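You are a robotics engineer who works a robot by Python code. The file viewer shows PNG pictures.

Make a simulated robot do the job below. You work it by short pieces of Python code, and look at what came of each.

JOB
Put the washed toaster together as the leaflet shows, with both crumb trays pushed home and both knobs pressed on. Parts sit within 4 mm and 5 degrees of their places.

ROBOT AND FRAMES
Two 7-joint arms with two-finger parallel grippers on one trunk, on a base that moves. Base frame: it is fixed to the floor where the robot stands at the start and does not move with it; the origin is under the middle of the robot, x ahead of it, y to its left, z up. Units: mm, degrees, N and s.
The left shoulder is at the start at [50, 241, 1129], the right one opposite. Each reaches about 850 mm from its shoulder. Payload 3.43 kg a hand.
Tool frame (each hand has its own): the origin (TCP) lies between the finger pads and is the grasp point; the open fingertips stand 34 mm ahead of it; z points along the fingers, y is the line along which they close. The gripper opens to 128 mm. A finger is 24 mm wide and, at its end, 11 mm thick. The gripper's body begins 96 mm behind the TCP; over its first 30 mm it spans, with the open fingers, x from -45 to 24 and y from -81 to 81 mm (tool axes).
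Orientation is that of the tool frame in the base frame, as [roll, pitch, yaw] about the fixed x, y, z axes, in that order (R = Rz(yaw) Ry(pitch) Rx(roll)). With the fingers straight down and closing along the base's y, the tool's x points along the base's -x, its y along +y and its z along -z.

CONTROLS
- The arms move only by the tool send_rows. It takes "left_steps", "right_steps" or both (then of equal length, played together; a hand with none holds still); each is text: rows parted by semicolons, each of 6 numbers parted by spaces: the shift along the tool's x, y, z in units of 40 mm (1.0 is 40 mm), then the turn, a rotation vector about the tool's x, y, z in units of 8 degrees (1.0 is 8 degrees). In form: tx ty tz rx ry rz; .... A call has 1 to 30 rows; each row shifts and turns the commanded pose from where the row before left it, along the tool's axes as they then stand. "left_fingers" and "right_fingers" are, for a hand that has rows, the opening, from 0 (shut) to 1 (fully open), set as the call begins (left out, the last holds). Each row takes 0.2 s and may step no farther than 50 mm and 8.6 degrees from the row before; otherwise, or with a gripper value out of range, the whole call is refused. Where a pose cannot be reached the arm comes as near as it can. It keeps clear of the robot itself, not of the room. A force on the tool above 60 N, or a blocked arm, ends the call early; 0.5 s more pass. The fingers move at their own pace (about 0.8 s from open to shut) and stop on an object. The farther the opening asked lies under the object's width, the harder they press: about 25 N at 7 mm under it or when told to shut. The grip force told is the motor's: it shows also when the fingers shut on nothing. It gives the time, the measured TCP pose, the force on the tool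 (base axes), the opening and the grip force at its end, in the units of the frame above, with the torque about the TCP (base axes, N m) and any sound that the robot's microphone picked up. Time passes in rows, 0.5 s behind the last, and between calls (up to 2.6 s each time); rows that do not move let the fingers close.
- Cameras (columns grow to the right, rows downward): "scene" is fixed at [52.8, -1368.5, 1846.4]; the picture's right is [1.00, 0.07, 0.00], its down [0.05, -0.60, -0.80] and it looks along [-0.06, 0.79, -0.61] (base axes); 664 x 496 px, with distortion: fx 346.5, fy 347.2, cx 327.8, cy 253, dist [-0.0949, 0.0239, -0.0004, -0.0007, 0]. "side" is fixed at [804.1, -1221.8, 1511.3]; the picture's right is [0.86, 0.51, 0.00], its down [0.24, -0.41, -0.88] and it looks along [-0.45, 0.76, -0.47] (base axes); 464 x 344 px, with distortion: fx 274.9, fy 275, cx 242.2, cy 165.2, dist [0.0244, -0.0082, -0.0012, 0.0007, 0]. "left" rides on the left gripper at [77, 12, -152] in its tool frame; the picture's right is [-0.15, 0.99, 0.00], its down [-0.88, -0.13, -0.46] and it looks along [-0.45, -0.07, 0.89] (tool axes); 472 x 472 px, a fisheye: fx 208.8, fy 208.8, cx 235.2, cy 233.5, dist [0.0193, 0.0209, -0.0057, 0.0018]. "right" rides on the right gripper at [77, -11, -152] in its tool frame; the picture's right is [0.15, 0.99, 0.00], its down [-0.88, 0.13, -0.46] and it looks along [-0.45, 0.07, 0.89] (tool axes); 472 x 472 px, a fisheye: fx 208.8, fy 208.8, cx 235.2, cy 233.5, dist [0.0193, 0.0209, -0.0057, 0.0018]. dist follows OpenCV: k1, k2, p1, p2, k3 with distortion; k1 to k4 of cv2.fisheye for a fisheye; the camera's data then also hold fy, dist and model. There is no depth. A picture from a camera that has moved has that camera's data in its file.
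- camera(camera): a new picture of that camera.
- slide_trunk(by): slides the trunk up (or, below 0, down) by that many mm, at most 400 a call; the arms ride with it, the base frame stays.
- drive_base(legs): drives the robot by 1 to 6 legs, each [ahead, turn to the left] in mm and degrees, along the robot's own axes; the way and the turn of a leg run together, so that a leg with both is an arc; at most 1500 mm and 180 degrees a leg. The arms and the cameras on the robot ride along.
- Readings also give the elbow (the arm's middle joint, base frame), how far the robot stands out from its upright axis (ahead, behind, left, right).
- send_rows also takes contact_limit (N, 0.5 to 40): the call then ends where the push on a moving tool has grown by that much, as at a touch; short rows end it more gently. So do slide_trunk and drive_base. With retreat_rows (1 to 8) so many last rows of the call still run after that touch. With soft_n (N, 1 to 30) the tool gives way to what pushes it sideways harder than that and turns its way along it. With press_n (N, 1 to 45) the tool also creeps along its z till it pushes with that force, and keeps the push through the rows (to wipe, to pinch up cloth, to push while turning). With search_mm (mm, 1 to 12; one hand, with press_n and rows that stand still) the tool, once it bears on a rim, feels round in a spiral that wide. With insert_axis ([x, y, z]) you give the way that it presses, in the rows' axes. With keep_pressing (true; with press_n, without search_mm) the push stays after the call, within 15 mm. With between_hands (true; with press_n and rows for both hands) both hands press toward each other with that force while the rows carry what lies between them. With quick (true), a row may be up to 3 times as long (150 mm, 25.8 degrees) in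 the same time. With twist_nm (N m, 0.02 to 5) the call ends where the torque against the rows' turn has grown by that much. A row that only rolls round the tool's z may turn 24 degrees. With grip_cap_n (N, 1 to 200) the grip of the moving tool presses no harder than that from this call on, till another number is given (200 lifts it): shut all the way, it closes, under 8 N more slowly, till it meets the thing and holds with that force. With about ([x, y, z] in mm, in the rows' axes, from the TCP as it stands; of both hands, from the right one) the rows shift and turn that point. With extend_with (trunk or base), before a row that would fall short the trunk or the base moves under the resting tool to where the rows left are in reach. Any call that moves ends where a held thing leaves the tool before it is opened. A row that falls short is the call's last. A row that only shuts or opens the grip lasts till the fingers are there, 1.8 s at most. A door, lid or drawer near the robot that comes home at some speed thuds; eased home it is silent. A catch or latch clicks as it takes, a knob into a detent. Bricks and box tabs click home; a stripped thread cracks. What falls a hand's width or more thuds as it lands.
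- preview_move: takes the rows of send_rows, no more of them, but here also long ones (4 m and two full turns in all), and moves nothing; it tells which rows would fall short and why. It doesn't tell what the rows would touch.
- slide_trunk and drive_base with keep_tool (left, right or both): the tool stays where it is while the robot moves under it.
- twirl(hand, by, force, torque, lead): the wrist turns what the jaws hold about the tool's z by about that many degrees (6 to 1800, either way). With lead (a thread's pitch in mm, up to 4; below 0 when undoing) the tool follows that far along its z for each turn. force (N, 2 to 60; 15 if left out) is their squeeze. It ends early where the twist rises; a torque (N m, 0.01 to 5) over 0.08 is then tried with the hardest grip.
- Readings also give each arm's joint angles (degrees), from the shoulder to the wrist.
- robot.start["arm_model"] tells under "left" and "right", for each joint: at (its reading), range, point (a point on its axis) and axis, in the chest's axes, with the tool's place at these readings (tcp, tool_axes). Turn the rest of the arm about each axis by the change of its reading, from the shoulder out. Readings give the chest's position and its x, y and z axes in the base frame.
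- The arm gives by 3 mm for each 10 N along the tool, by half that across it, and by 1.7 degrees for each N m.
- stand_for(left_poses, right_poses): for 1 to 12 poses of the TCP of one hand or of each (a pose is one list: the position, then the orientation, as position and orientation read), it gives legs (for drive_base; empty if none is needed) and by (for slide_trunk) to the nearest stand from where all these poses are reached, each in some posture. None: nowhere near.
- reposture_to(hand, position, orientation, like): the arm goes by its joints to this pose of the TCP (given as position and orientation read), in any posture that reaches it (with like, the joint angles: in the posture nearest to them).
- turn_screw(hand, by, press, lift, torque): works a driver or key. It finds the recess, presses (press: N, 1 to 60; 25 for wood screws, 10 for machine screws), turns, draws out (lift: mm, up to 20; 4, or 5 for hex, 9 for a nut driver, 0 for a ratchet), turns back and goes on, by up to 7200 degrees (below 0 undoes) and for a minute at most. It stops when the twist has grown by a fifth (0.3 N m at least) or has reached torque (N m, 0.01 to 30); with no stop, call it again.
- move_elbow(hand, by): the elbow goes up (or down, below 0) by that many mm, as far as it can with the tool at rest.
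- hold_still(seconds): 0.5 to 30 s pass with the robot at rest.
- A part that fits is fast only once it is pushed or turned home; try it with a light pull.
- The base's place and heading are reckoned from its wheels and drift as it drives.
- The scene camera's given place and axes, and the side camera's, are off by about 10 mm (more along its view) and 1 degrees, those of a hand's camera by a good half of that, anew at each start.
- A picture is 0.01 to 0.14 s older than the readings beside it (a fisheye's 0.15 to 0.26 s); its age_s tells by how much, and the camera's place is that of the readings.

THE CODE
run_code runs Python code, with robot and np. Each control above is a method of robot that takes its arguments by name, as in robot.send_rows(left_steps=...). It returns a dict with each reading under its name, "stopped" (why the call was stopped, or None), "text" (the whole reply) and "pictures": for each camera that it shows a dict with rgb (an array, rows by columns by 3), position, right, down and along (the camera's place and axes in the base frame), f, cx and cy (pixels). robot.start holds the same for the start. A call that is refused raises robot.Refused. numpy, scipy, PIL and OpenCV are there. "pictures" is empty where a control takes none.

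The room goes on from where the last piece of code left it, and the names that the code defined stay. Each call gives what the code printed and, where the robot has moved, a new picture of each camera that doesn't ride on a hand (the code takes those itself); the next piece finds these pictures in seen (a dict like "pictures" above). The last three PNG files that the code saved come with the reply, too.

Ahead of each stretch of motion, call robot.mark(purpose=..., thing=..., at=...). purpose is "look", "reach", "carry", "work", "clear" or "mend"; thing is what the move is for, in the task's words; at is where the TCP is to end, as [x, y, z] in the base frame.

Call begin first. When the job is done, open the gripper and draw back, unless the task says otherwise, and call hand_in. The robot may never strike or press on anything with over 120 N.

Request:
begin()

```text
The code runs in /workdir/runs/start0.
t: 0.0
left_position: [371.7, -10.1, 1244.2]
left_orientation: [-180.0, -0.1, -180.0]
left_contact_force: [0.3, 0.0, -0.3]
left_wrist_torque: [-0.03, 0.02, -0.01]
left_finger_gap: 128.0
left_finger_force: 0.1
left_joint angles: [133.2, 3.2, -82.6, 63.5, 127.6, -114.9, 71.9]
left_elbow: [274.7, 239.3, 1342.6]
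right_position: [374.1, -367.0, 1220.8]
right_orientation: [179.8, 0.1, -179.9]
right_contact_force: [0.0, -0.5, -1.0]
right_wrist_torque: [-0.03, -0.01, 0.04]
right_finger_gap: 128.0
right_finger_force: 0.1
right_joint angles: [-11.1, 134.2, 36.1, 84.7, -46.0, 108.8, -158.7]
right_elbow: [110.2, -454.7, 1346.1]
trunk travel left (down, up): [-300.0, 101.0]
robot x, y, heading: [2.9, 0.5, -0.1]
stands out: [420.0, 280.0, 303.0, 527.0]
chest position: [0.1, 0.6, 1130.4]
chest axes: [[1.0, 0.0, 0.0], [0.0, 1.0, 0.0], [0.0, 0.0, 1.0]]
at 0 s; pictures: scene, side
```

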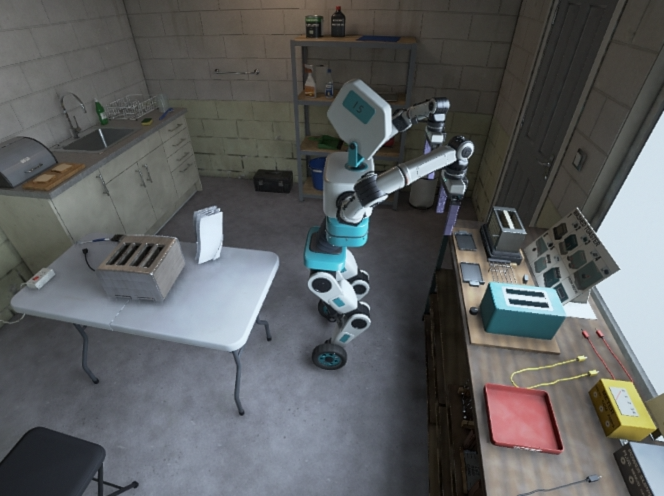

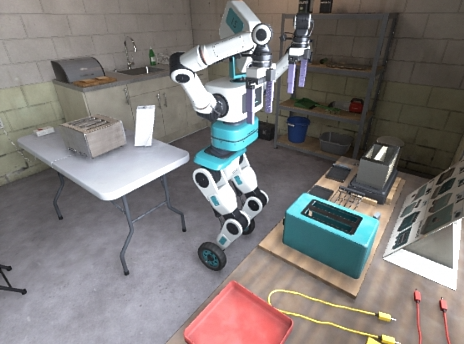

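```python
from PIL import Image
import cv2, os
print(os.getcwd())
print(robot.start.keys())
def save(img,name,scale=1,crop=None):
    a=img
    if crop: a=a[crop[1]:crop[3],crop[0]:crop[2]]
    a=cv2.resize(a,None,fx=scale,fy=scale,interpolation=cv2.INTER_CUBIC)
    Image.fromarray(a).save(name)
P0={}
for c in ['scene','side','left','right']:
    r=robot.camera(camera=c)
    P0[c]=r['pictures'][c]
    print(c,{k:v for k,v in P0[c].items() if k!='rgb'})
save(P0['scene']['rgb'],'a.png',5,(430,180,650,370))
save(P0['left']['rgb'],'b.png',2)
save(P0['right']['rgb'],'c.png',2)
print(robot.start['arm_model'])
```

```text
/workdir/runs/start0
dict_keys(['stopped', 'text', 't', 'left_position', 'left_orientation', 'left_contact_force', 'left_wrist_torque', 'left_finger_gap', 'left_finger_force', 'left_joint angles', 'left_elbow', 'right_position', 'right_orientation', 'right_contact_force', 'right_wrist_torque', 'right_finger_gap', 'right_finger_force', 'right_joint angles', 'right_elbow', 'trunk travel left (down, up)', 'robot x, y, heading', 'stands out', 'chest position', 'chest axes', 'pictures', 'arm_model'])
scene {'position': array([   52.8, -1368.5,  1846.4]), 'right': array([0.9972, 0.0746, 0.    ]), 'down': array([ 0.0452, -0.6034, -0.7962]), 'along': array([-0.0594,  0.7939, -0.6051]), 'f': 346.5, 'cx': 327.8, 'cy': 253.0, 'fy': 347.2, 'dist': array([-0.0949,  0.0239, -0.0004, -0.0007,  0.    ]), 'model': 'radial', 'age_s': 0.092}
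side {'position': array([  804.1, -1221.8,  1511.3]), 'right': array([0.8628, 0.5055, 0.    ]), 'down': array([ 0.2396, -0.4089, -0.8806]), 'along': array([-0.4452,  0.7598, -0.4739]), 'f': 274.9, 'cx': 242.2, 'cy': 165.2, 'fy': 275.0, 'dist': array([ 0.0244, -0.0082, -0.0012,  0.0007,  0.    ]), 'model': 'radial', 'age_s': 0.042}
left {'position': array([2.9540e+02, 4.0000e-01, 1.3974e+03]), 'right': array([ 1.463e-01,  9.892e-01, -6.000e-04]), 'down': array([ 0.8805, -0.1299,  0.4559]), 'along': array([ 0.451 , -0.0673, -0.89  ]), 'f': 208.8, 'cx': 235.2, 'cy': 233.5, 'fy': 208.8, 'dist': array([ 0.0193,  0.0209, -0.0057,  0.0018]), 'model': 'fisheye', 'age_s': 0.227}
right {'position': array([ 296.9, -378.3, 1372.6]), 'right': array([-0.1469,  0.9891,  0.0014]), 'down': array([0.8807, 0.1302, 0.4554]), 'along': array([ 0.4502,  0.0682, -0.8904]), 'f': 208.8, 'cx': 235.2, 'cy': 233.5, 'fy': 208.8, 'dist': array([ 0.0193,  0.0209, -0.0057,  0.0018]), 'model': 'fisheye', 'age_s': 0.204}
{'left': {'at': [133.19, 3.15, -82.61, 63.54, 127.61, -114.94, 71.94], 'range': [[-66.0, 170.0], [-23.0, 147.0], [-147.0, 147.0], [2.0, 144.0], [-164.0, 164.0], [-115.0, 115.0], [-172.0, 172.0]], 'point': [[50.0, 176.7, 0.0], [50.0, 241.1, 0.0], [117.7, 246.3, 63.5], [274.7, 238.4, 214.5], [315.2, 165.4, 266.0], [372.6, -10.4, 352.1], [372.6, -10.4, 297.1]], 'axis': [[0.0, -1.0, 0.0], [-0.6844, 0.0, 0.7291], [-0.728, -0.055, -0.6833], [0.6838, -0.1284, -0.7183], [-0.2812, 0.862, -0.4218], [-0.9507, -0.3101, 0.0001], [0.0, 0.0001, 1.0]], 'slides': [False, False, False, False, False, False, False], 'tcp': [372.5, -10.4, 116.1], 'tool_axes': [[-1.0, -0.0001, 0.0], [-0.0001, 1.0, -0.0001], [0.0, -0.0001, -1.0]]}, 'right': {'at': [-11.07, 134.17, 36.14, 84.7, -45.99, 108.8, -158.74], 'range':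 [[-66.0, 170.0], [-23.0, 147.0], [-147.0, 147.0], [2.0, 144.0], [-164.0, 164.0], [-115.0, 115.0], [-172.0, 172.0]], 'point': [[50.0, -176.8, 0.0], [50.0, -241.2, 0.0], [62.4, -307.9, 63.6], [108.9, -455.3, 217.2], [194.7, -437.4, 261.3], [374.7, -367.5, 327.0], [374.7, -367.4, 272.0]], 'axis': [[0.0, -1.0, 0.0], [-0.9814, 0.0, 0.192], [0.1337, -0.7173, 0.6838], [-0.4677, 0.5627, 0.6817], [0.8824, 0.3429, 0.3223], [-0.3626, 0.9319, 0.0013], [-0.0005, 0.0012, -1.0]], 'slides': [False, False, False, False, False, False, False], 'tcp': [374.6, -367.2, 91.0], 'tool_axes': [[-1.0, 0.0, 0.0005], [0.0, 1.0, 0.0012], [-0.0005, 0.0012, -1.0]]}}
at 0 s; pictures: a.png, b.png, c.png
```

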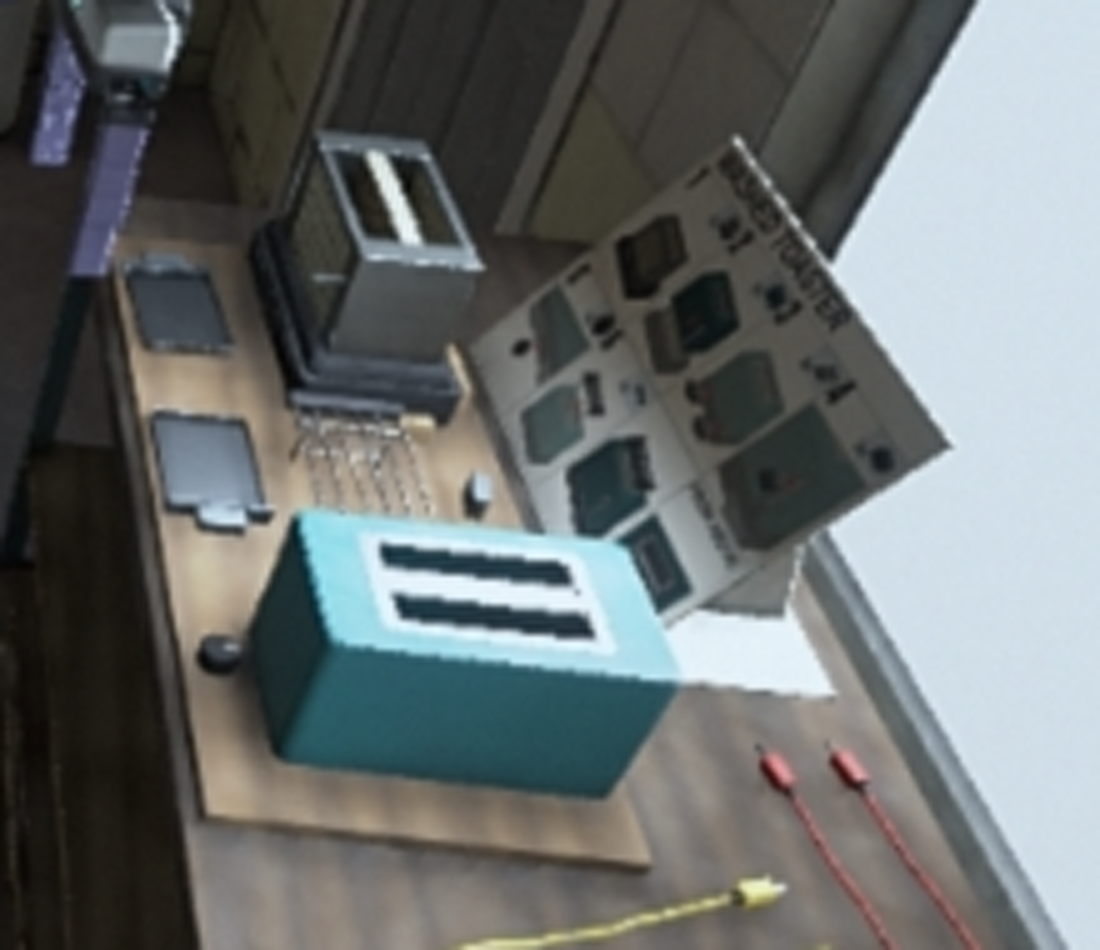

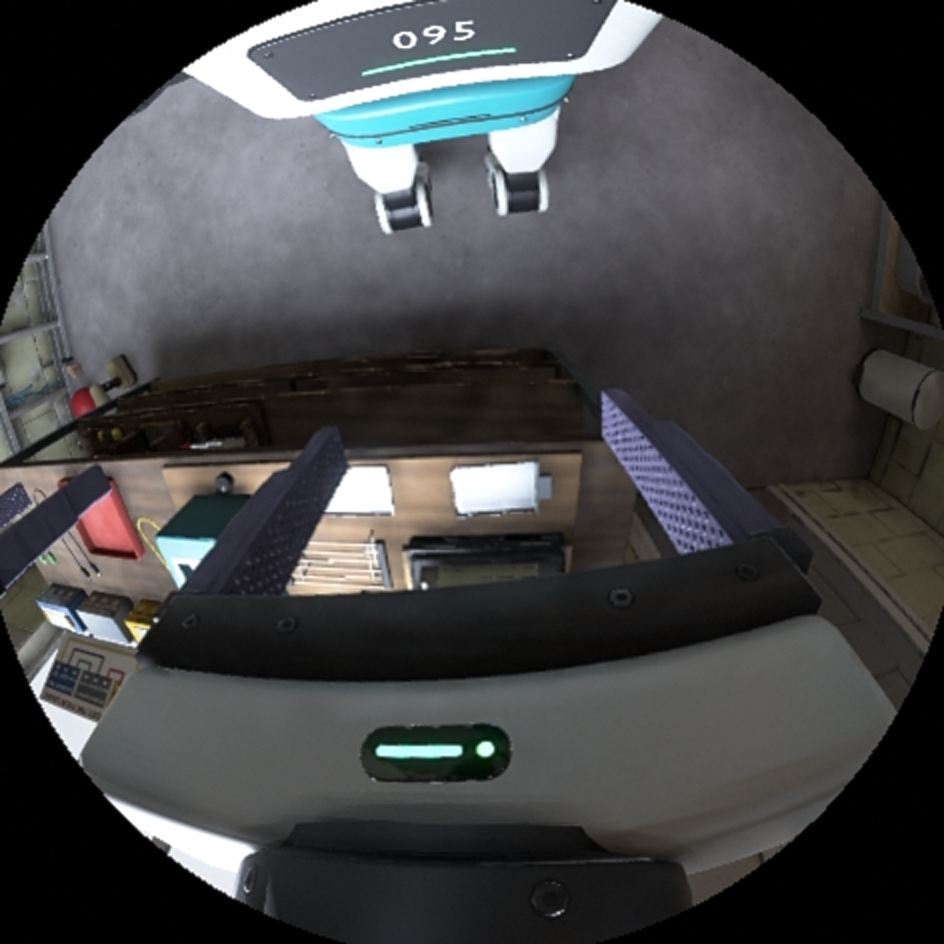

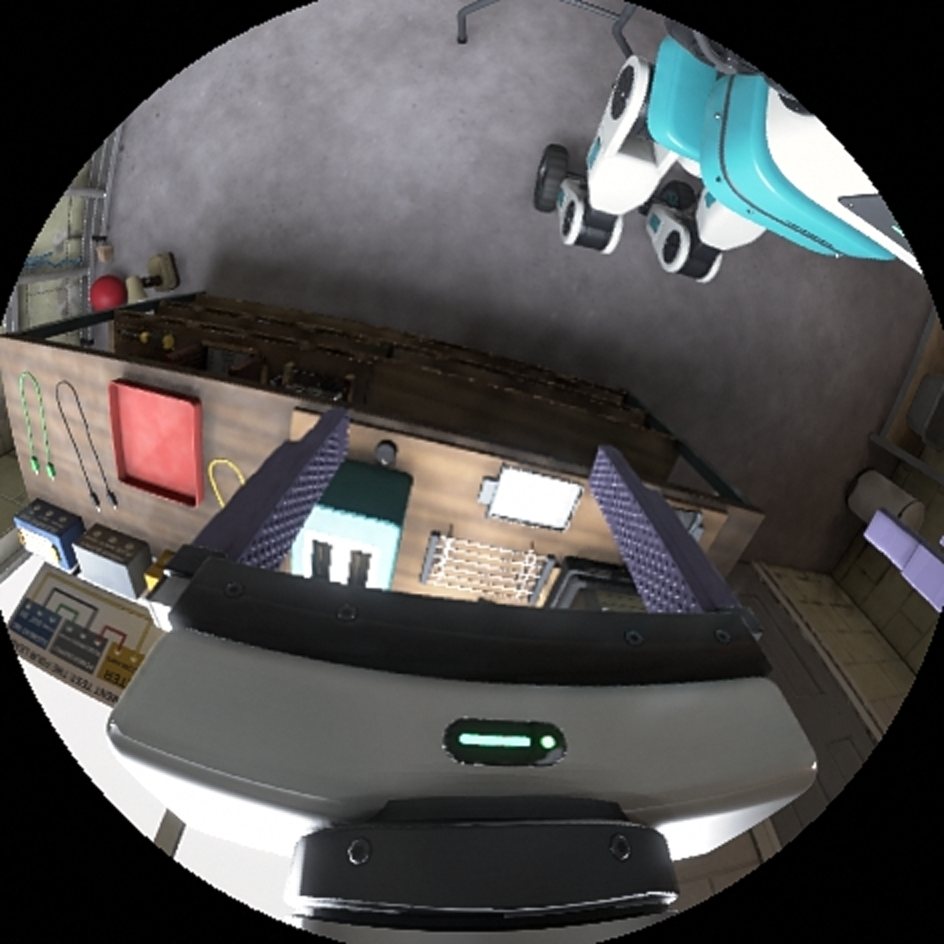

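```python
save(P0['side']['rgb'],'a.png',5,(250,130,464,310))
save(P0['scene']['rgb'],'b.png',9,(510,200,630,320))
save(P0['scene']['rgb'],'c.png',9,(445,195,565,315))
```

```text
at 0 s; pictures: a.png, b.png, c.png
```

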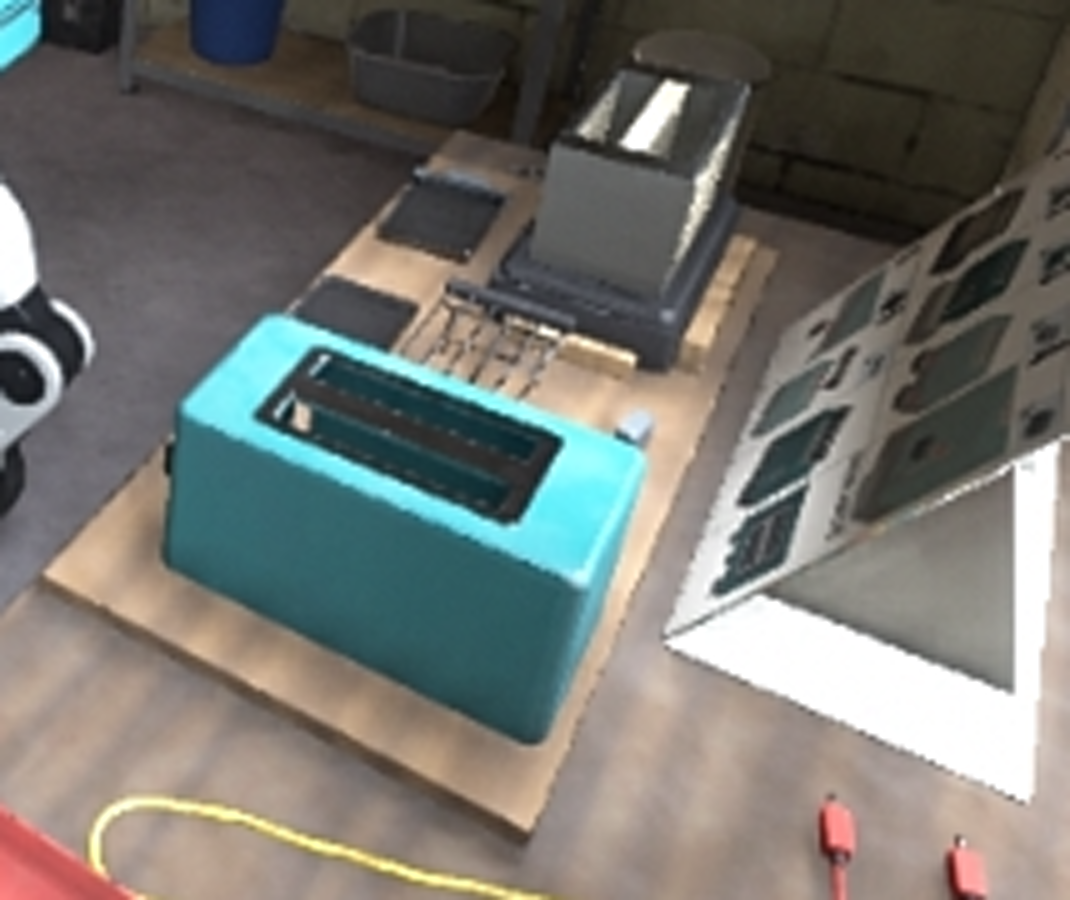

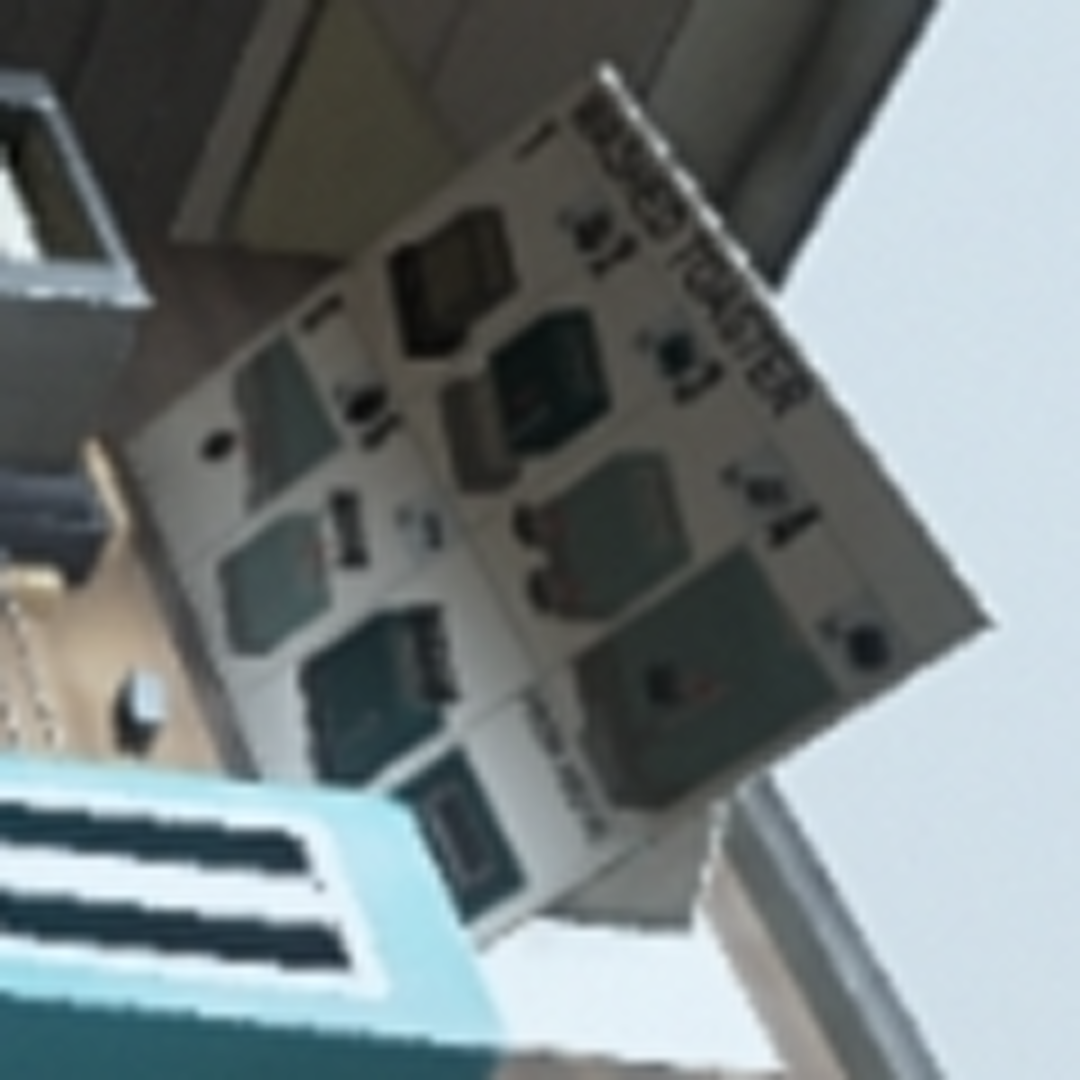

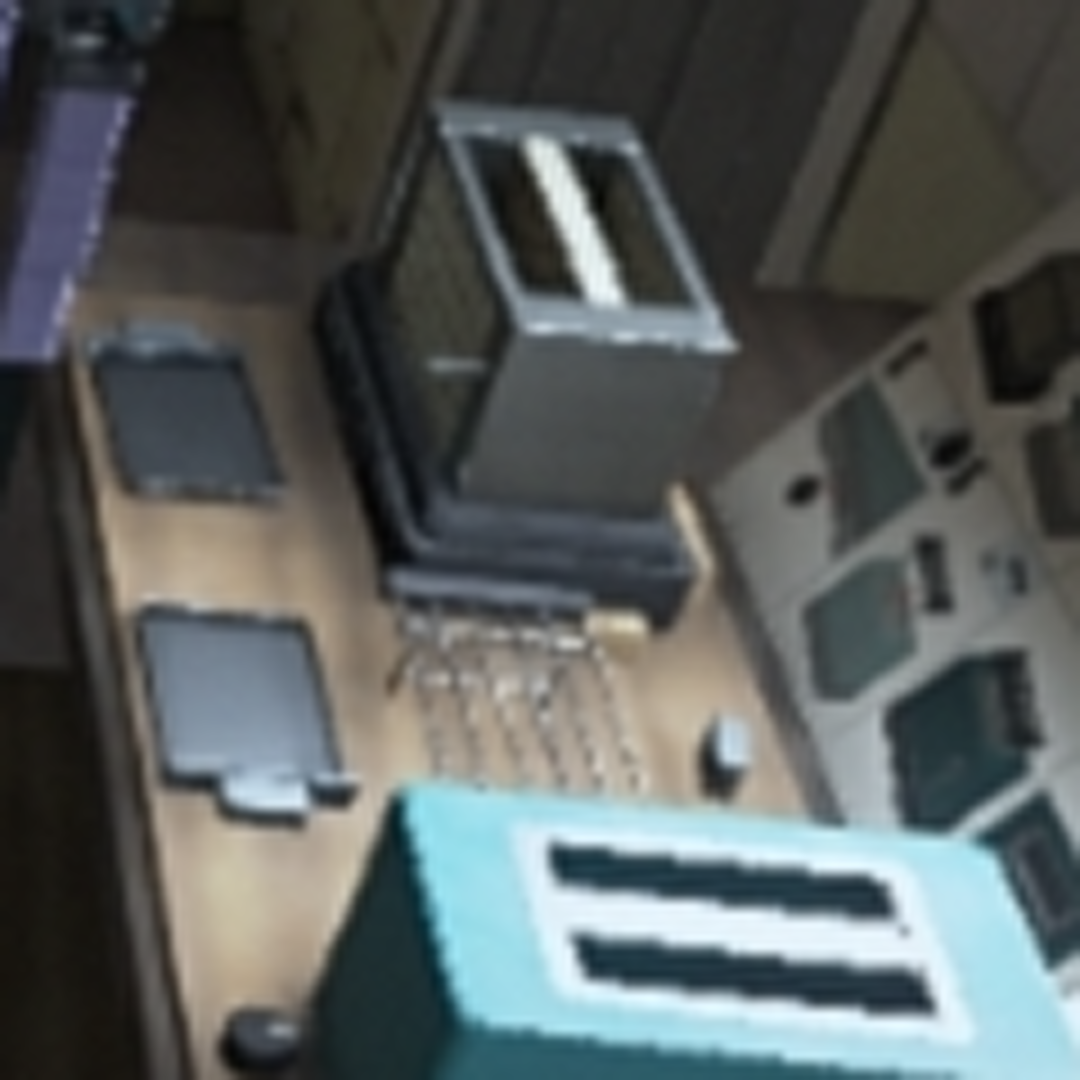

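```python
from scipy.spatial.transform import Rotation as Rot
def camR(p): return np.stack([p['right'],p['down'],p['along']],1).astype(float)
def Kof(p): return np.array([[p['f'],0,p['cx']],[0,p.get('fy',p['f']),p['cy']],[0,0,1.]])
def proj(p,X):
    X=np.atleast_2d(np.array(X,float)); c=(X-p['position'])@camR(p)
    d=p['dist']
    if p['model']=='fisheye':
        r=np.hypot(c[:,0],c[:,1]); th=np.arctan2(r,c[:,2])
        td=th*(1+d[0]*th**2+d[1]*th**4+d[2]*th**6+d[3]*th**8)
        s=td/np.maximum(r,1e-9)
        return np.stack([p['f']*c[:,0]*s+p['cx'],p['fy']*c[:,1]*s+p['cy']],1)
    x=c[:,0]/c[:,2];y=c[:,1]/c[:,2];r2=x*x+y*y
    k=1+d[0]*r2+d[1]*r2**2+d[4]*r2**3
    xd=x*k+2*d[2]*x*y+d[3]*(r2+2*x*x); yd=y*k+d[2]*(r2+2*y*y)+2*d[3]*x*y
    return np.stack([p['f']*xd+p['cx'],p['fy']*yd+p['cy']],1)
def ray(p,uv):
    u,v=uv; d=p['dist']
    if p['model']=='fisheye':
        x=(u-p['cx'])/p['f'];y=(v-p['cy'])/p['fy'];td=np.hypot(x,y);th=td
        for _ in range(20):
            f=th*(1+d[0]*th**2+d[1]*th**4+d[2]*th**6+d[3]*th**8)-td
            df=1+3*d[0]*th**2+5*d[1]*th**4+7*d[2]*th**6+9*d[3]*th**8
            th-=f/df
        c=np.array([np.sin(th)*x/max(td,1e-9),np.sin(th)*y/max(td,1e-9),np.cos(th)])
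    else:
        q=cv2.undistortPointsIter(np.array([[[u,v]]],float),Kof(p),d,None,None,(3,50,1e-9))[0,0]
        c=np.array([q[0],q[1],1.])
    w=camR(p)@c
    return w/np.linalg.norm(w)
def onplane(p,uv,val,ax=2):
    r=ray(p,uv); return p['position']+r*(val-p['position'][ax])/r[ax]
def tri(*obs):
    A=np.zeros((3,3));b=np.zeros(3)
    for p,uv in obs:
        r=ray(p,uv);M=np.eye(3)-np.outer(r,r);A+=M;b+=M@p['position']
    X=np.linalg.solve(A,b)
    return X.round(1),[np.round(proj(p,X)[0]-np.array(uv),1).tolist() for p,uv in obs]
def cp(x,y,s,x0,y0): return ((x+.5)/s-.5+x0,(y+.5)/s-.5+y0)
sc=lambda x,y:(P0['scene'],cp(x,y,5,430,180))
sd=lambda x,y:(P0['side'],cp(x,y,5,250,130))
L0=lambda x,y:(P0['left'],cp(x,y,2,0,0))
R0=lambda x,y:(P0['right'],cp(x,y,2,0,0))
print('board near right',tri(sc(205,815),sd(45,573),L0(163,466),R0(295,408)))
print('board far right',tri(sc(650,863),sd(530,828)))
print('board near left',tri(sc(115,246),sd(455,130),L0(581,454)))
print('shell top',tri(sc(300,512),sd(270,315)),tri(sc(330,643),sd(180,405)),tri(sc(678,682),sd(580,583)),tri(sc(625,545),sd(645,452)))
print('shell bot',tri(sc(280,760),sd(165,562)),tri(sc(605,797),sd(540,745)))
print('chassis top',tri(sc(320,135),sd(622,68)),tri(sc(428,142),sd(750,85)),tri(sc(482,268),sd(700,175)),tri(sc(362,258),sd(555,140)))
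print('knob lever',tri(sc(480,487),sd(635,423)))
print('dial',tri(sc(220,648),L0(224,483),R0(386,450)))
print('leaflet', tri(sc(948,445),sd(1075,437)), onplane(*sd(665,637),850))
print('tray',tri(sc(153,413),sd(330,275),L0(388,466),R0(583,488)))
```

```text
board near right (array([ 499.6, -585.5,  851.7]), [[-0.4, 6.6], [1.0, -5.8], [-0.2, 2.7], [2.5, -1.3]])
board far right (array([ 821.8, -604. ,  838.5]), [[-0.2, 6.7], [2.9, -8.0]])
board near left (array([579.5, 128.6, 881.4]), [[0.3, 2.3], [-3.7, -0.4], [4.3, 6.1]])
shell top (array([ 583. , -392.9,  975.8]), [[-1.3, 5.3], [2.6, -5.1]]) (array([ 567.6, -525.1,  975.2]), [[-0.9, 5.1], [2.5, -5.0]]) (array([ 814.9, -539.8,  961.2]), [[-1.1, 5.9], [3.2, -6.7]]) (array([ 832.1, -404.5,  965.6]), [[-1.5, 5.5], [3.2, -6.0]])
shell bot (array([ 569.2, -527.9,  848.7]), [[-0.6, 6.1], [2.7, -5.9]]) (array([ 816.9, -539. ,  833.2]), [[-0.5, 6.1], [2.8, -7.0]])
chassis top (array([ 741.7,  122.3, 1010.2]), [[-1.9, 4.7], [2.8, -4.6]]) (array([ 845.4,  115.7, 1015.6]), [[-1.8, 4.0], [2.7, -4.1]]) (array([ 823.5,  -90.5, 1010.3]), [[-1.6, 3.6], [2.4, -3.8]]) (array([ 715.2,  -90. , 1013.9]), [[-1.5, 3.7], [2.2, -3.7]])
knob lever (array([ 825.9, -218.8,  860.2]), [[-1.4, 5.0], [2.8, -5.2]])
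dial (array([ 531.1, -439.5,  891.7]), [[-1.6, 2.3], [-2.8, 3.0], [5.1, 0.7]])
leaflet (array([1021. , -414.4, 1071.4]), [[-3.2, 8.0], [6.4, -10.1]]) [ 865.67265763 -461.86352018  850.        ]
tray (array([ 555. , -161.4,  872. ]), [[0.4, 6.6], [-0.9, -3.7], [-0.7, 4.2], [5.8, -0.6]])
at 0 s; pictures: none, as the robot has not moved
```

```python
def zoom(p,name,crop,s,grid=20,pts=None,gamma=1.0,lines=None):
    img=p['rgb'] if isinstance(p,dict) else p
    x0,y0,x1,y1=crop
    a=img[y0:y1,x0:x1]
    if gamma!=1: a=(255*(a/255.)**gamma).astype(np.uint8)
    a=np.ascontiguousarray(cv2.resize(a,None,fx=s,fy=s,interpolation=cv2.INTER_CUBIC))
    T=lambda u,v:(int(round((u-x0+.5)*s-.5)),int(round((v-y0+.5)*s-.5)))
    if grid:
        for u in range((x0//grid+1)*grid,x1,grid):
            x,_=T(u,y0); cv2.line(a,(x,0),(x,8),(255,255,0),1); cv2.putText(a,str(u),(x-14,22),0,0.45,(255,255,0),1)
        for v in range((y0//grid+1)*grid,y1,grid):
            _,y=T(x0,v); cv2.line(a,(0,y),(8,y),(255,255,0),1); cv2.putText(a,str(v),(10,y+4),0,0.45,(255,255,0),1)
    if pts is not None:
        for u,v in pts: cv2.drawMarker(a,T(u,v),(255,0,0),cv2.MARKER_CROSS,9,1)
    if lines is not None:
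        for l in lines:
            cv2.polylines(a,[np.array([T(u,v) for u,v in l],np.int32)],False,(255,0,0),1,cv2.LINE_AA)
    Image.fromarray(a).save(name)
zoom(P0['left'],'a.png',(60,190,330,310),5)
zoom(P0['right'],'b.png',(130,190,400,320),5)
zoom(P0['scene'],'c.png',(400,90,560,370),4)
```

```text
at 0 s; pictures: a.png, b.png, c.png
```

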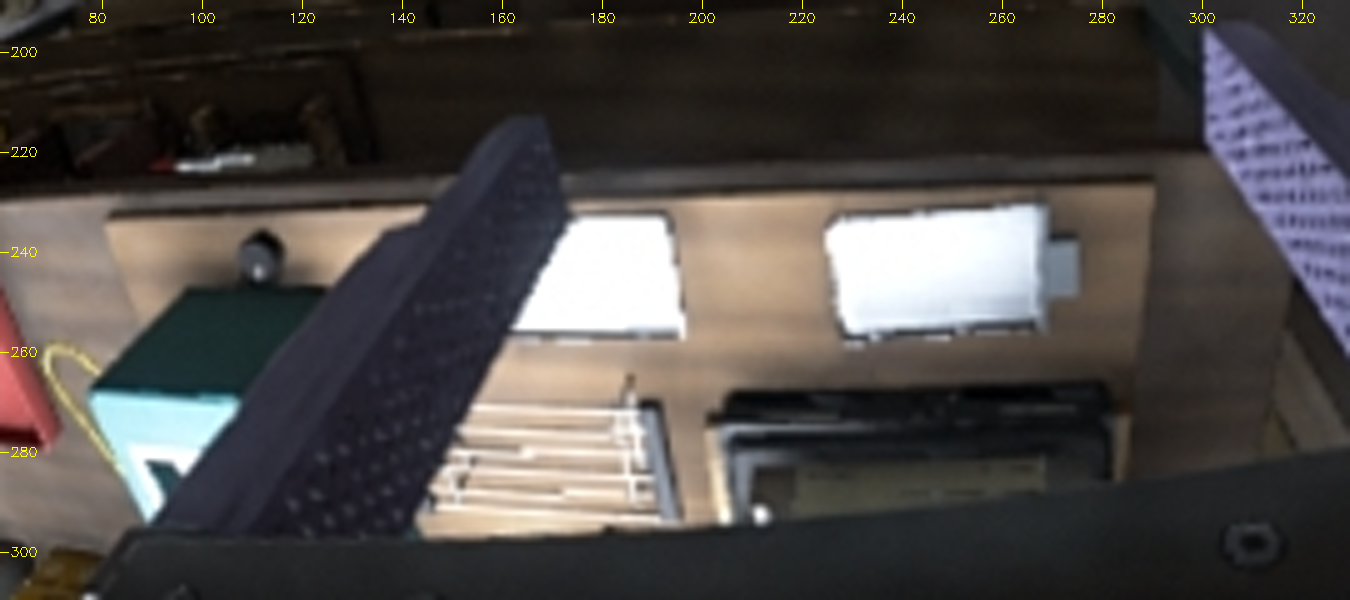

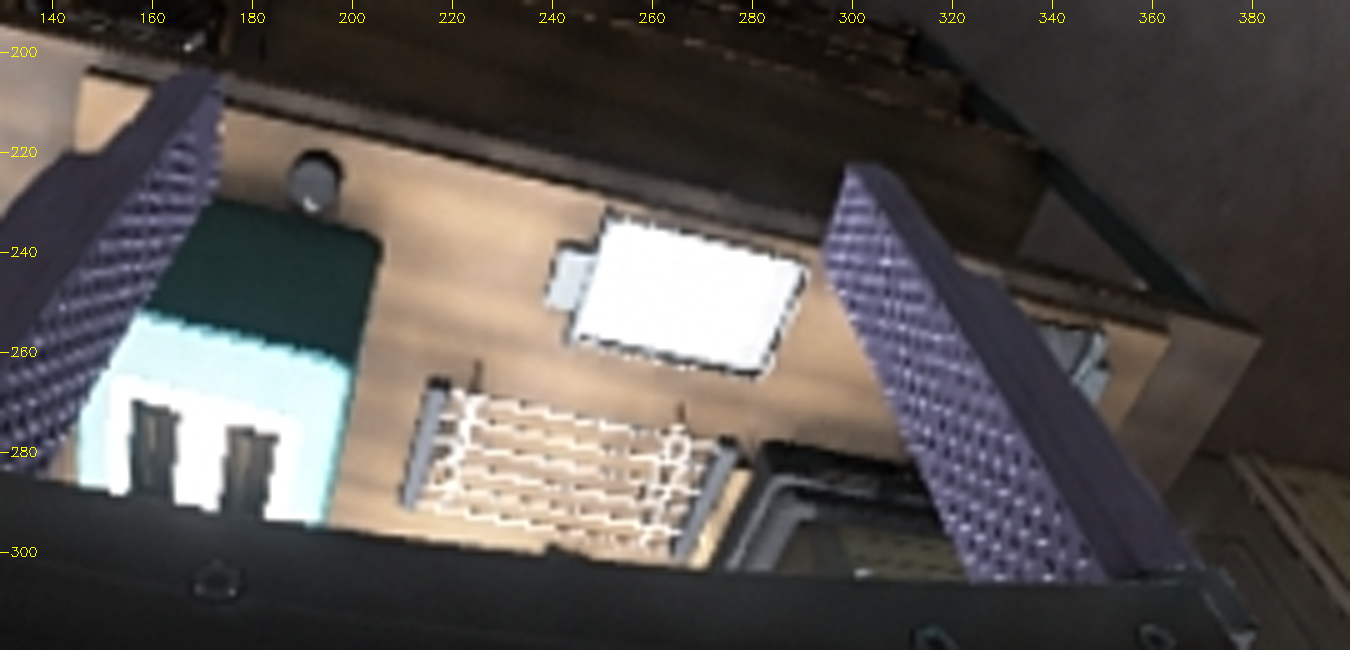

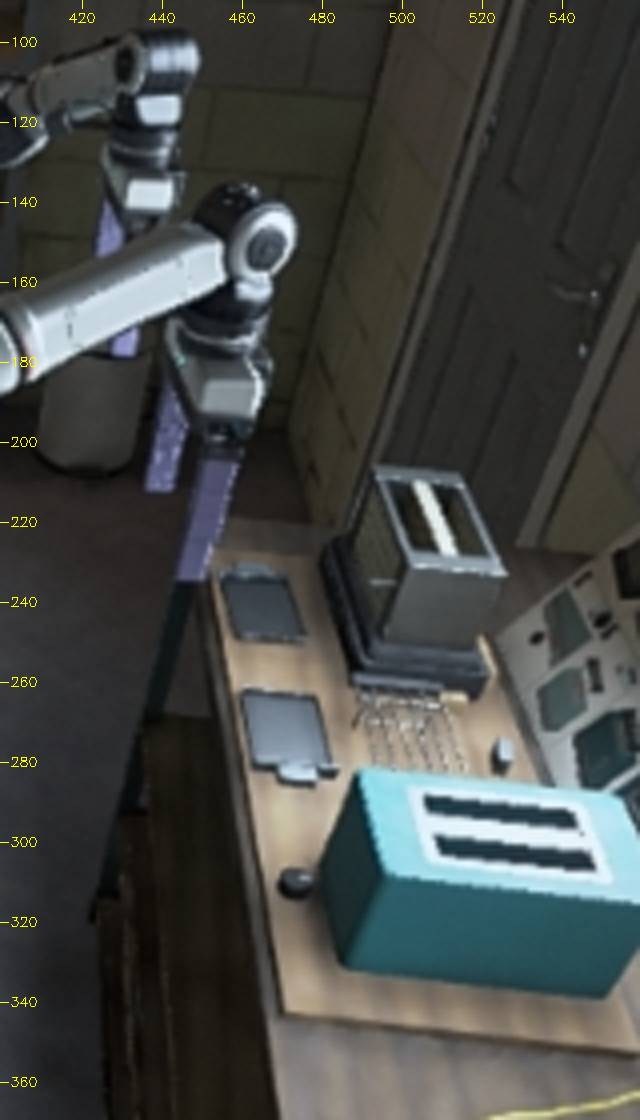

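```python
S=robot.start
def pose(r,h): return np.array(r[h+'_position'],float),Rot.from_euler('xyz',r[h+'_orientation'],degrees=True).as_matrix()
def tips(r,h,gap=128):
    p,R=pose(r,h); g=gap/2
    return np.array([p+R@np.array([x,y,34]) for y in(-g-11,-g,g,g+11) for x in(-12,12)])
TL=tips(S,'left');TR=tips(S,'right')
zoom(P0['scene'],'a.png',(410,150,480,250),10,10,pts=proj(P0['scene'],np.r_[TL,TR]))
zoom(P0['side'],'b.png',(230,40,330,130),10,10,pts=proj(P0['side'],np.r_[TL,TR]))
a=[]
zoom(P0['left'],'c1.png',(140,180,330,240),7,10,pts=proj(P0['left'],TL),gamma=.7)
zoom(P0['right'],'c2.png',(140,190,330,250),7,10,pts=proj(P0['right'],TR),gamma=.7)
def stack(names,out,ax=0):
    ims=[np.array(Image.open(n)) for n in names]
    m=max(i.shape[1-ax] for i in ims)
    ims=[np.pad(i,((0,(m-i.shape[0]) if ax else 4),(0,4 if ax else (m-i.shape[1])),(0,0))) for i in ims]
    for n in names: os.remove(n)
    Image.fromarray(np.concatenate(ims,ax)).save(out)
stack(['c1.png','c2.png'],'c.png')
print(proj(P0['left'],TL).round(1),proj(P0['right'],TR).round(1))
```

```text
[[167.1 236.8]
 [160.6 216. ]
 [176.8 235.4]
 [170.6 214.3]
 [300.9 219. ]
 [300.4 196.2]
 [311.1 217.6]
 [311.1 195. ]] [[159.6 219.3]
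 [159.6 196.7]
 [169.9 220.7]
 [170.4 197.9]
 [294.4 237.2]
 [300.7 216. ]
 [304.1 238.5]
 [310.6 217.6]]
at 0 s; pictures: a.png, b.png, c.png
```

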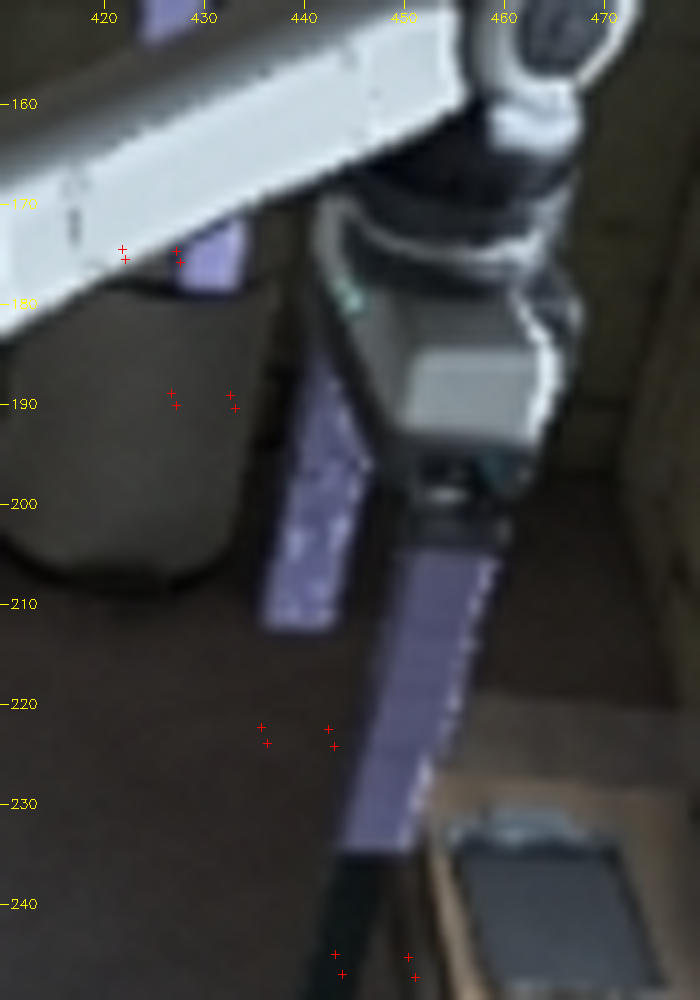

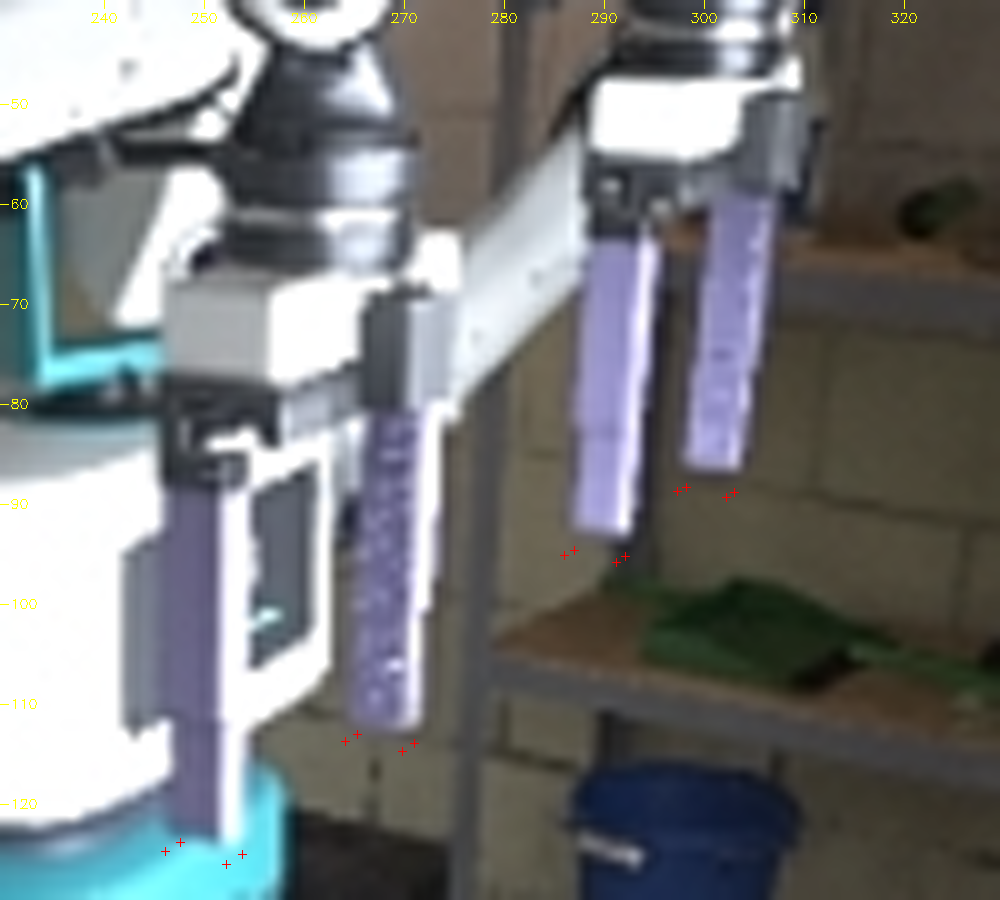

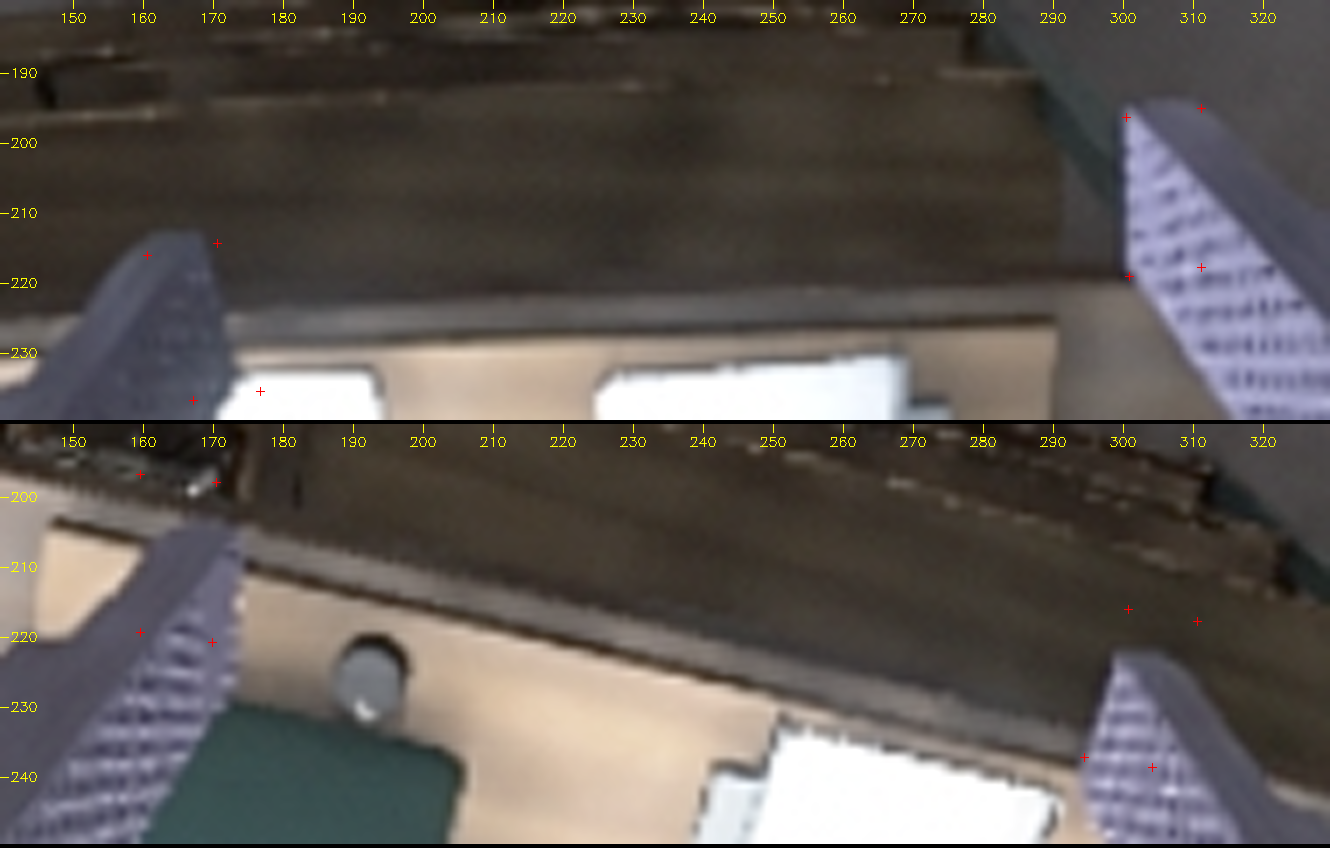

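```python
from scipy.optimize import least_squares
np.set_printoptions(suppress=True,linewidth=160)
CAMS=['scene','side','left','right']
CAL={c:np.zeros(6) for c in CAMS}
PIC={}
for c in CAMS:
    P0[c]['cam']=c; PIC[c+'0']=P0[c]
def cor(p,cal=None):
    x=(cal or CAL)[p['cam']]
    R=camR(p); U,_,Vt=np.linalg.svd(R); R=U@Vt
    q=dict(p); q['position']=p['position']+R@x[:3]
    R2=R@Rot.from_rotvec(np.radians(x[3:])).as_matrix()
    q['right'],q['down'],q['along']=R2[:,0],R2[:,1],R2[:,2]
    return q
C=lambda n:cor(PIC[n])
OBS=[]  # (pic, name or xyz, uv, sigma)
def ob(pic,name,uv,s=0.7): OBS.append((pic,name,np.array(uv,float),s))
pL,RL=pose(S,'left');pR,RR=pose(S,'right')
fl=lambda x,y:pL+RL@np.array([x,y,34.]); fr=lambda x,y:pR+RR@np.array([x,y,34.])
ob('scene0',fr(0,64),(439.4,212.4));ob('scene0',fr(0,-73),(447.2,234.6));ob('scene0',fl(0,-73),(430.4,178.8))
ob('side0',fr(0,66),(268.3,112.3));ob('side0',fr(0,-72),(250,123.6));ob('side0',fl(0,66),(300.7,86.5));ob('side0',fl(0,-72),(289.6,93))
ob('left0',fl(12,64),(300.5,194.7));ob('left0',fl(-12,64),(300.5,218.7));ob('left0',fl(12,-64),(168.3,212.7));ob('left0',fl(-12,-64),(174.5,234.5),1.5)
ob('right0',fr(12,64),(299,222));ob('right0',fr(-12,64),(294,240),1.5);ob('right0',fr(12,-64),(174,204.3));ob('right0',fr(-12,-64),(173.5,226),1.5)
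def z5(x,y,x0,y0,s=5): return cp(x,y,s,x0,y0)
ob('scene0','bNR',z5(205,815,430,180));ob('side0','bNR',z5(45,573,250,130));ob('left0','bNR',z5(105,219,60,190));ob('right0','bNR',z5(82,77,130,190))
ob('scene0','bFR',z5(650,863,430,180));ob('side0','bFR',z5(530,828,250,130))
ob('scene0','bNL',z5(115,246,430,180),1.5);ob('side0','bNL',z5(455,130,250,130),1.5);ob('left0','bNL',z5(1155,184,60,190));ob('right0','bNL',z5(1168,336,130,190))
ob('scene0','sNL',z5(300,512,430,180),1.2);ob('side0','sNL',z5(270,315,250,130),1.2);ob('right0','sNL',z5(355,365,130,190),1.2)
ob('scene0','sNR',z5(330,643,430,180),1.2);ob('side0','sNR',z5(180,405,250,130),1.2);ob('left0','sNR',z5(90,390,60,190),1.2)
ob('scene0','sFR',z5(678,682,430,180),1.2);ob('side0','sFR',z5(580,583,250,130),1.2)
ob('scene0','sFL',z5(625,545,430,180),1.2);ob('side0','sFL',z5(645,452,250,130),1.2)
for n,a,b in [('cNL',(320,135),(622,68)),('cFL',(428,142),(750,85)),('cFR',(482,268),(700,175)),('cNR',(362,258),(555,140)),('lev',(480,487),(635,423))]:
    ob('scene0',n,z5(*a,430,180),1);ob('side0',n,z5(*b,250,130),1)
ob('scene0','dial',z5(220,648,430,180));ob('left0','dial',z5(260,263,60,190));ob('right0','dial',z5(313,185,130,190))
ob('scene0','t1a',z5(153,413,430,180));ob('side0','t1a',z5(330,275,250,130));ob('left0','t1a',z5(668,213,60,190));ob('right0','t1a',z5(808,263,130,190))
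ob('scene0','t1b',z5(243,420,430,180));ob('side0','t1b',z5(418,305,250,130));ob('left0','t1b',z5(686,335,60,190));ob('right0','t1b',z5(762,378,130,190))
ob('scene0','t2a',z5(143,348,430,180));ob('side0','t2a',z5(378,235,250,130));ob('left0','t2a',z5(828,218,60,190))
ob('scene0','t2b',z5(232,352,430,180));ob('side0','t2b',z5(468,260,250,130));ob('left0','t2b',z5(845,343,60,190))
PT={}
def ba(obs=None,verbose=True,extra=None):
    global CAL
    obs=obs or OBS
    names=sorted({o[1] for o in obs if isinstance(o[1],str)})
    for n in names:
        if n not in PT: PT[n]=tri(*[(C(o[0]),o[2]) for o in obs if isinstance(o[1],str) and o[1]==n])[0]
    x0=np.r_[np.concatenate([CAL[c] for c in CAMS]),np.concatenate([PT[n] for n in names])]
    pics=sorted({o[0] for o in obs})
    def res(x,full=False):
        cal={c:x[6*i:6*i+6] for i,c in enumerate(CAMS)}
        pt={n:x[24+3*i:27+3*i] for i,n in enumerate(names)}
        r=[];rr={}
        for pn in pics:
            oo=[o for o in obs if o[0]==pn]
            X=np.array([pt[o[1]] if isinstance(o[1],str) else o[1] for o in oo])
            e=proj(cor(PIC[pn],cal),X)-np.array([o[2] for o in oo])
            rr[pn]=[(o[1] if isinstance(o[1],str) else '*',k.round(1).tolist()) for o,k in zip(oo,e)]
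            r.append((e/np.array([o[3] for o in oo])[:,None]).ravel())
        for c in CAMS:
            s=np.array([10,10,20,1,1,1.]) if c in('scene','side') else np.array([4,4,5,.6,.6,.6])
            r.append(cal[c]/s)
        if extra: r.append(np.array(extra(pt)))
        return (cal,pt,rr) if full else np.concatenate(r)
    s=least_squares(res,x0,loss='soft_l1',f_scale=2)
    cal,pt,rr=res(s.x,True)
    CAL=cal;PT.update(pt)
    if verbose:
        for c in CAMS: print(c,CAL[c].round(2))
        for n in names: print(n,PT[n].round(1))
        for k,v in rr.items(): print(k,v)
def flat(pt): return [(pt['bNR'][2]-pt['bFR'][2])/1,(pt['bNR'][2]-pt['bNL'][2])/1]
ba(extra=flat)
```

```text
scene [ -6.08   3.89 -15.87  -1.69   0.05   0.36]
side [ 4.27 -4.27  0.73 -0.58 -0.38  0.01]
left [ 2.47  0.01  3.22 -0.23 -0.3  -0.29]
right [-2.66 -3.05 -8.14  0.57  0.4   0.05]
bFR [ 820.  -636.2  835.7]
bNL [583.5 126.4 835.7]
bNR [ 503.9 -604.7  835.7]
cFL [ 834.5   48.8 1011.2]
cFR [ 815.4 -146.1 1007.7]
cNL [ 735.    60.8 1002.9]
cNR [ 711.1 -140.2 1008.1]
dial [ 545.8 -460.1  854.2]
lev [ 819.4 -267.9  859.7]
sFL [ 826.5 -446.9  965.5]
sFR [ 811.4 -575.8  960.8]
sNL [ 584.5 -419.7  964. ]
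sNR [ 568.8 -551.6  965.3]
t1a [ 557.8 -167.   845.1]
t1b [ 639.9 -175.4  848.7]
t2a [573.4 -71.5 844.3]
t2b [658.3 -75.6 847.6]
left0 [('*', [-0.3, 0.3]), ('*', [0.2, -0.5]), ('*', [0.1, 0.2]), ('*', [0.2, -0.2]), ('bNR', [-0.0, 0.3]), ('bNL', [0.2, 0.3]), ('sNR', [-0.1, 0.4]), ('dial', [-0.3, -0.4]), ('t1a', [0.0, 0.6]), ('t1b', [-0.2, -0.2]), ('t2a', [0.2, 0.0]), ('t2b', [-0.1, -0.6])]
right0 [('*', [0.2, -0.4]), ('*', [-0.8, 1.9]), ('*', [-0.2, -0.0]), ('*', [-0.3, 0.1]), ('bNR', [0.1, -0.2]), ('bNL', [-0.1, 0.0]), ('sNL', [-0.4, -0.2]), ('dial', [0.2, 0.3]), ('t1a', [0.2, 0.0]), ('t1b', [0.1, -0.2])]
scene0 [('*', [0.1, -0.0]), ('*', [-0.1, 0.1]), ('*', [-0.4, -0.2]), ('bNR', [0.1, -0.1]), ('bFR', [0.1, 0.2]), ('bNL', [-1.0, -1.6]), ('sNL', [-0.6, -0.1]), ('sNR', [-0.4, -0.5]), ('sFR', [-0.0, 0.1]), ('sFL', [-0.1, 0.4]), ('cNL', [-0.3, 0.9]), ('cFL', [-0.1, 0.2]), ('cFR', [0.2, -0.6]), ('cNR', [0.2, -0.5]), ('lev', [-0.1, 0.2]), ('dial', [0.2, 0.1]), ('t1a', [-0.4, -0.0]), ('t1b', [0.2, -0.1]), ('t2a', [0.3, 0.2]), ('t2b', [0.6, 0.1])]
side0 [('*', [-0.4, -0.1]), ('*', [0.1, -0.2]), ('*', [0.3, 0.1]), ('*', [0.3, 0.1]), ('bNR', [-0.1, 0.1]), ('bFR', [0.0, -0.2]), ('bNL', [-3.2, 5.8]), ('sNL', [0.8, -0.1]), ('sNR', [-0.1, 0.6]), ('sFR', [0.0, -0.1]), ('sFL', [0.2, -0.3]), ('cNL', [0.4, -0.8]), ('cFL', [0.1, -0.2]), ('cFR', [-0.2, 0.5]), ('cNR', [-0.2, 0.4]), ('lev', [0.1, -0.2]), ('t1a', [-0.4, 0.4]), ('t1b', [0.4, -0.1]), ('t2a', [-0.4, -0.1]), ('t2b', [0.3, -0.4])]
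at 0 s; pictures: none, as the robot has not moved
```

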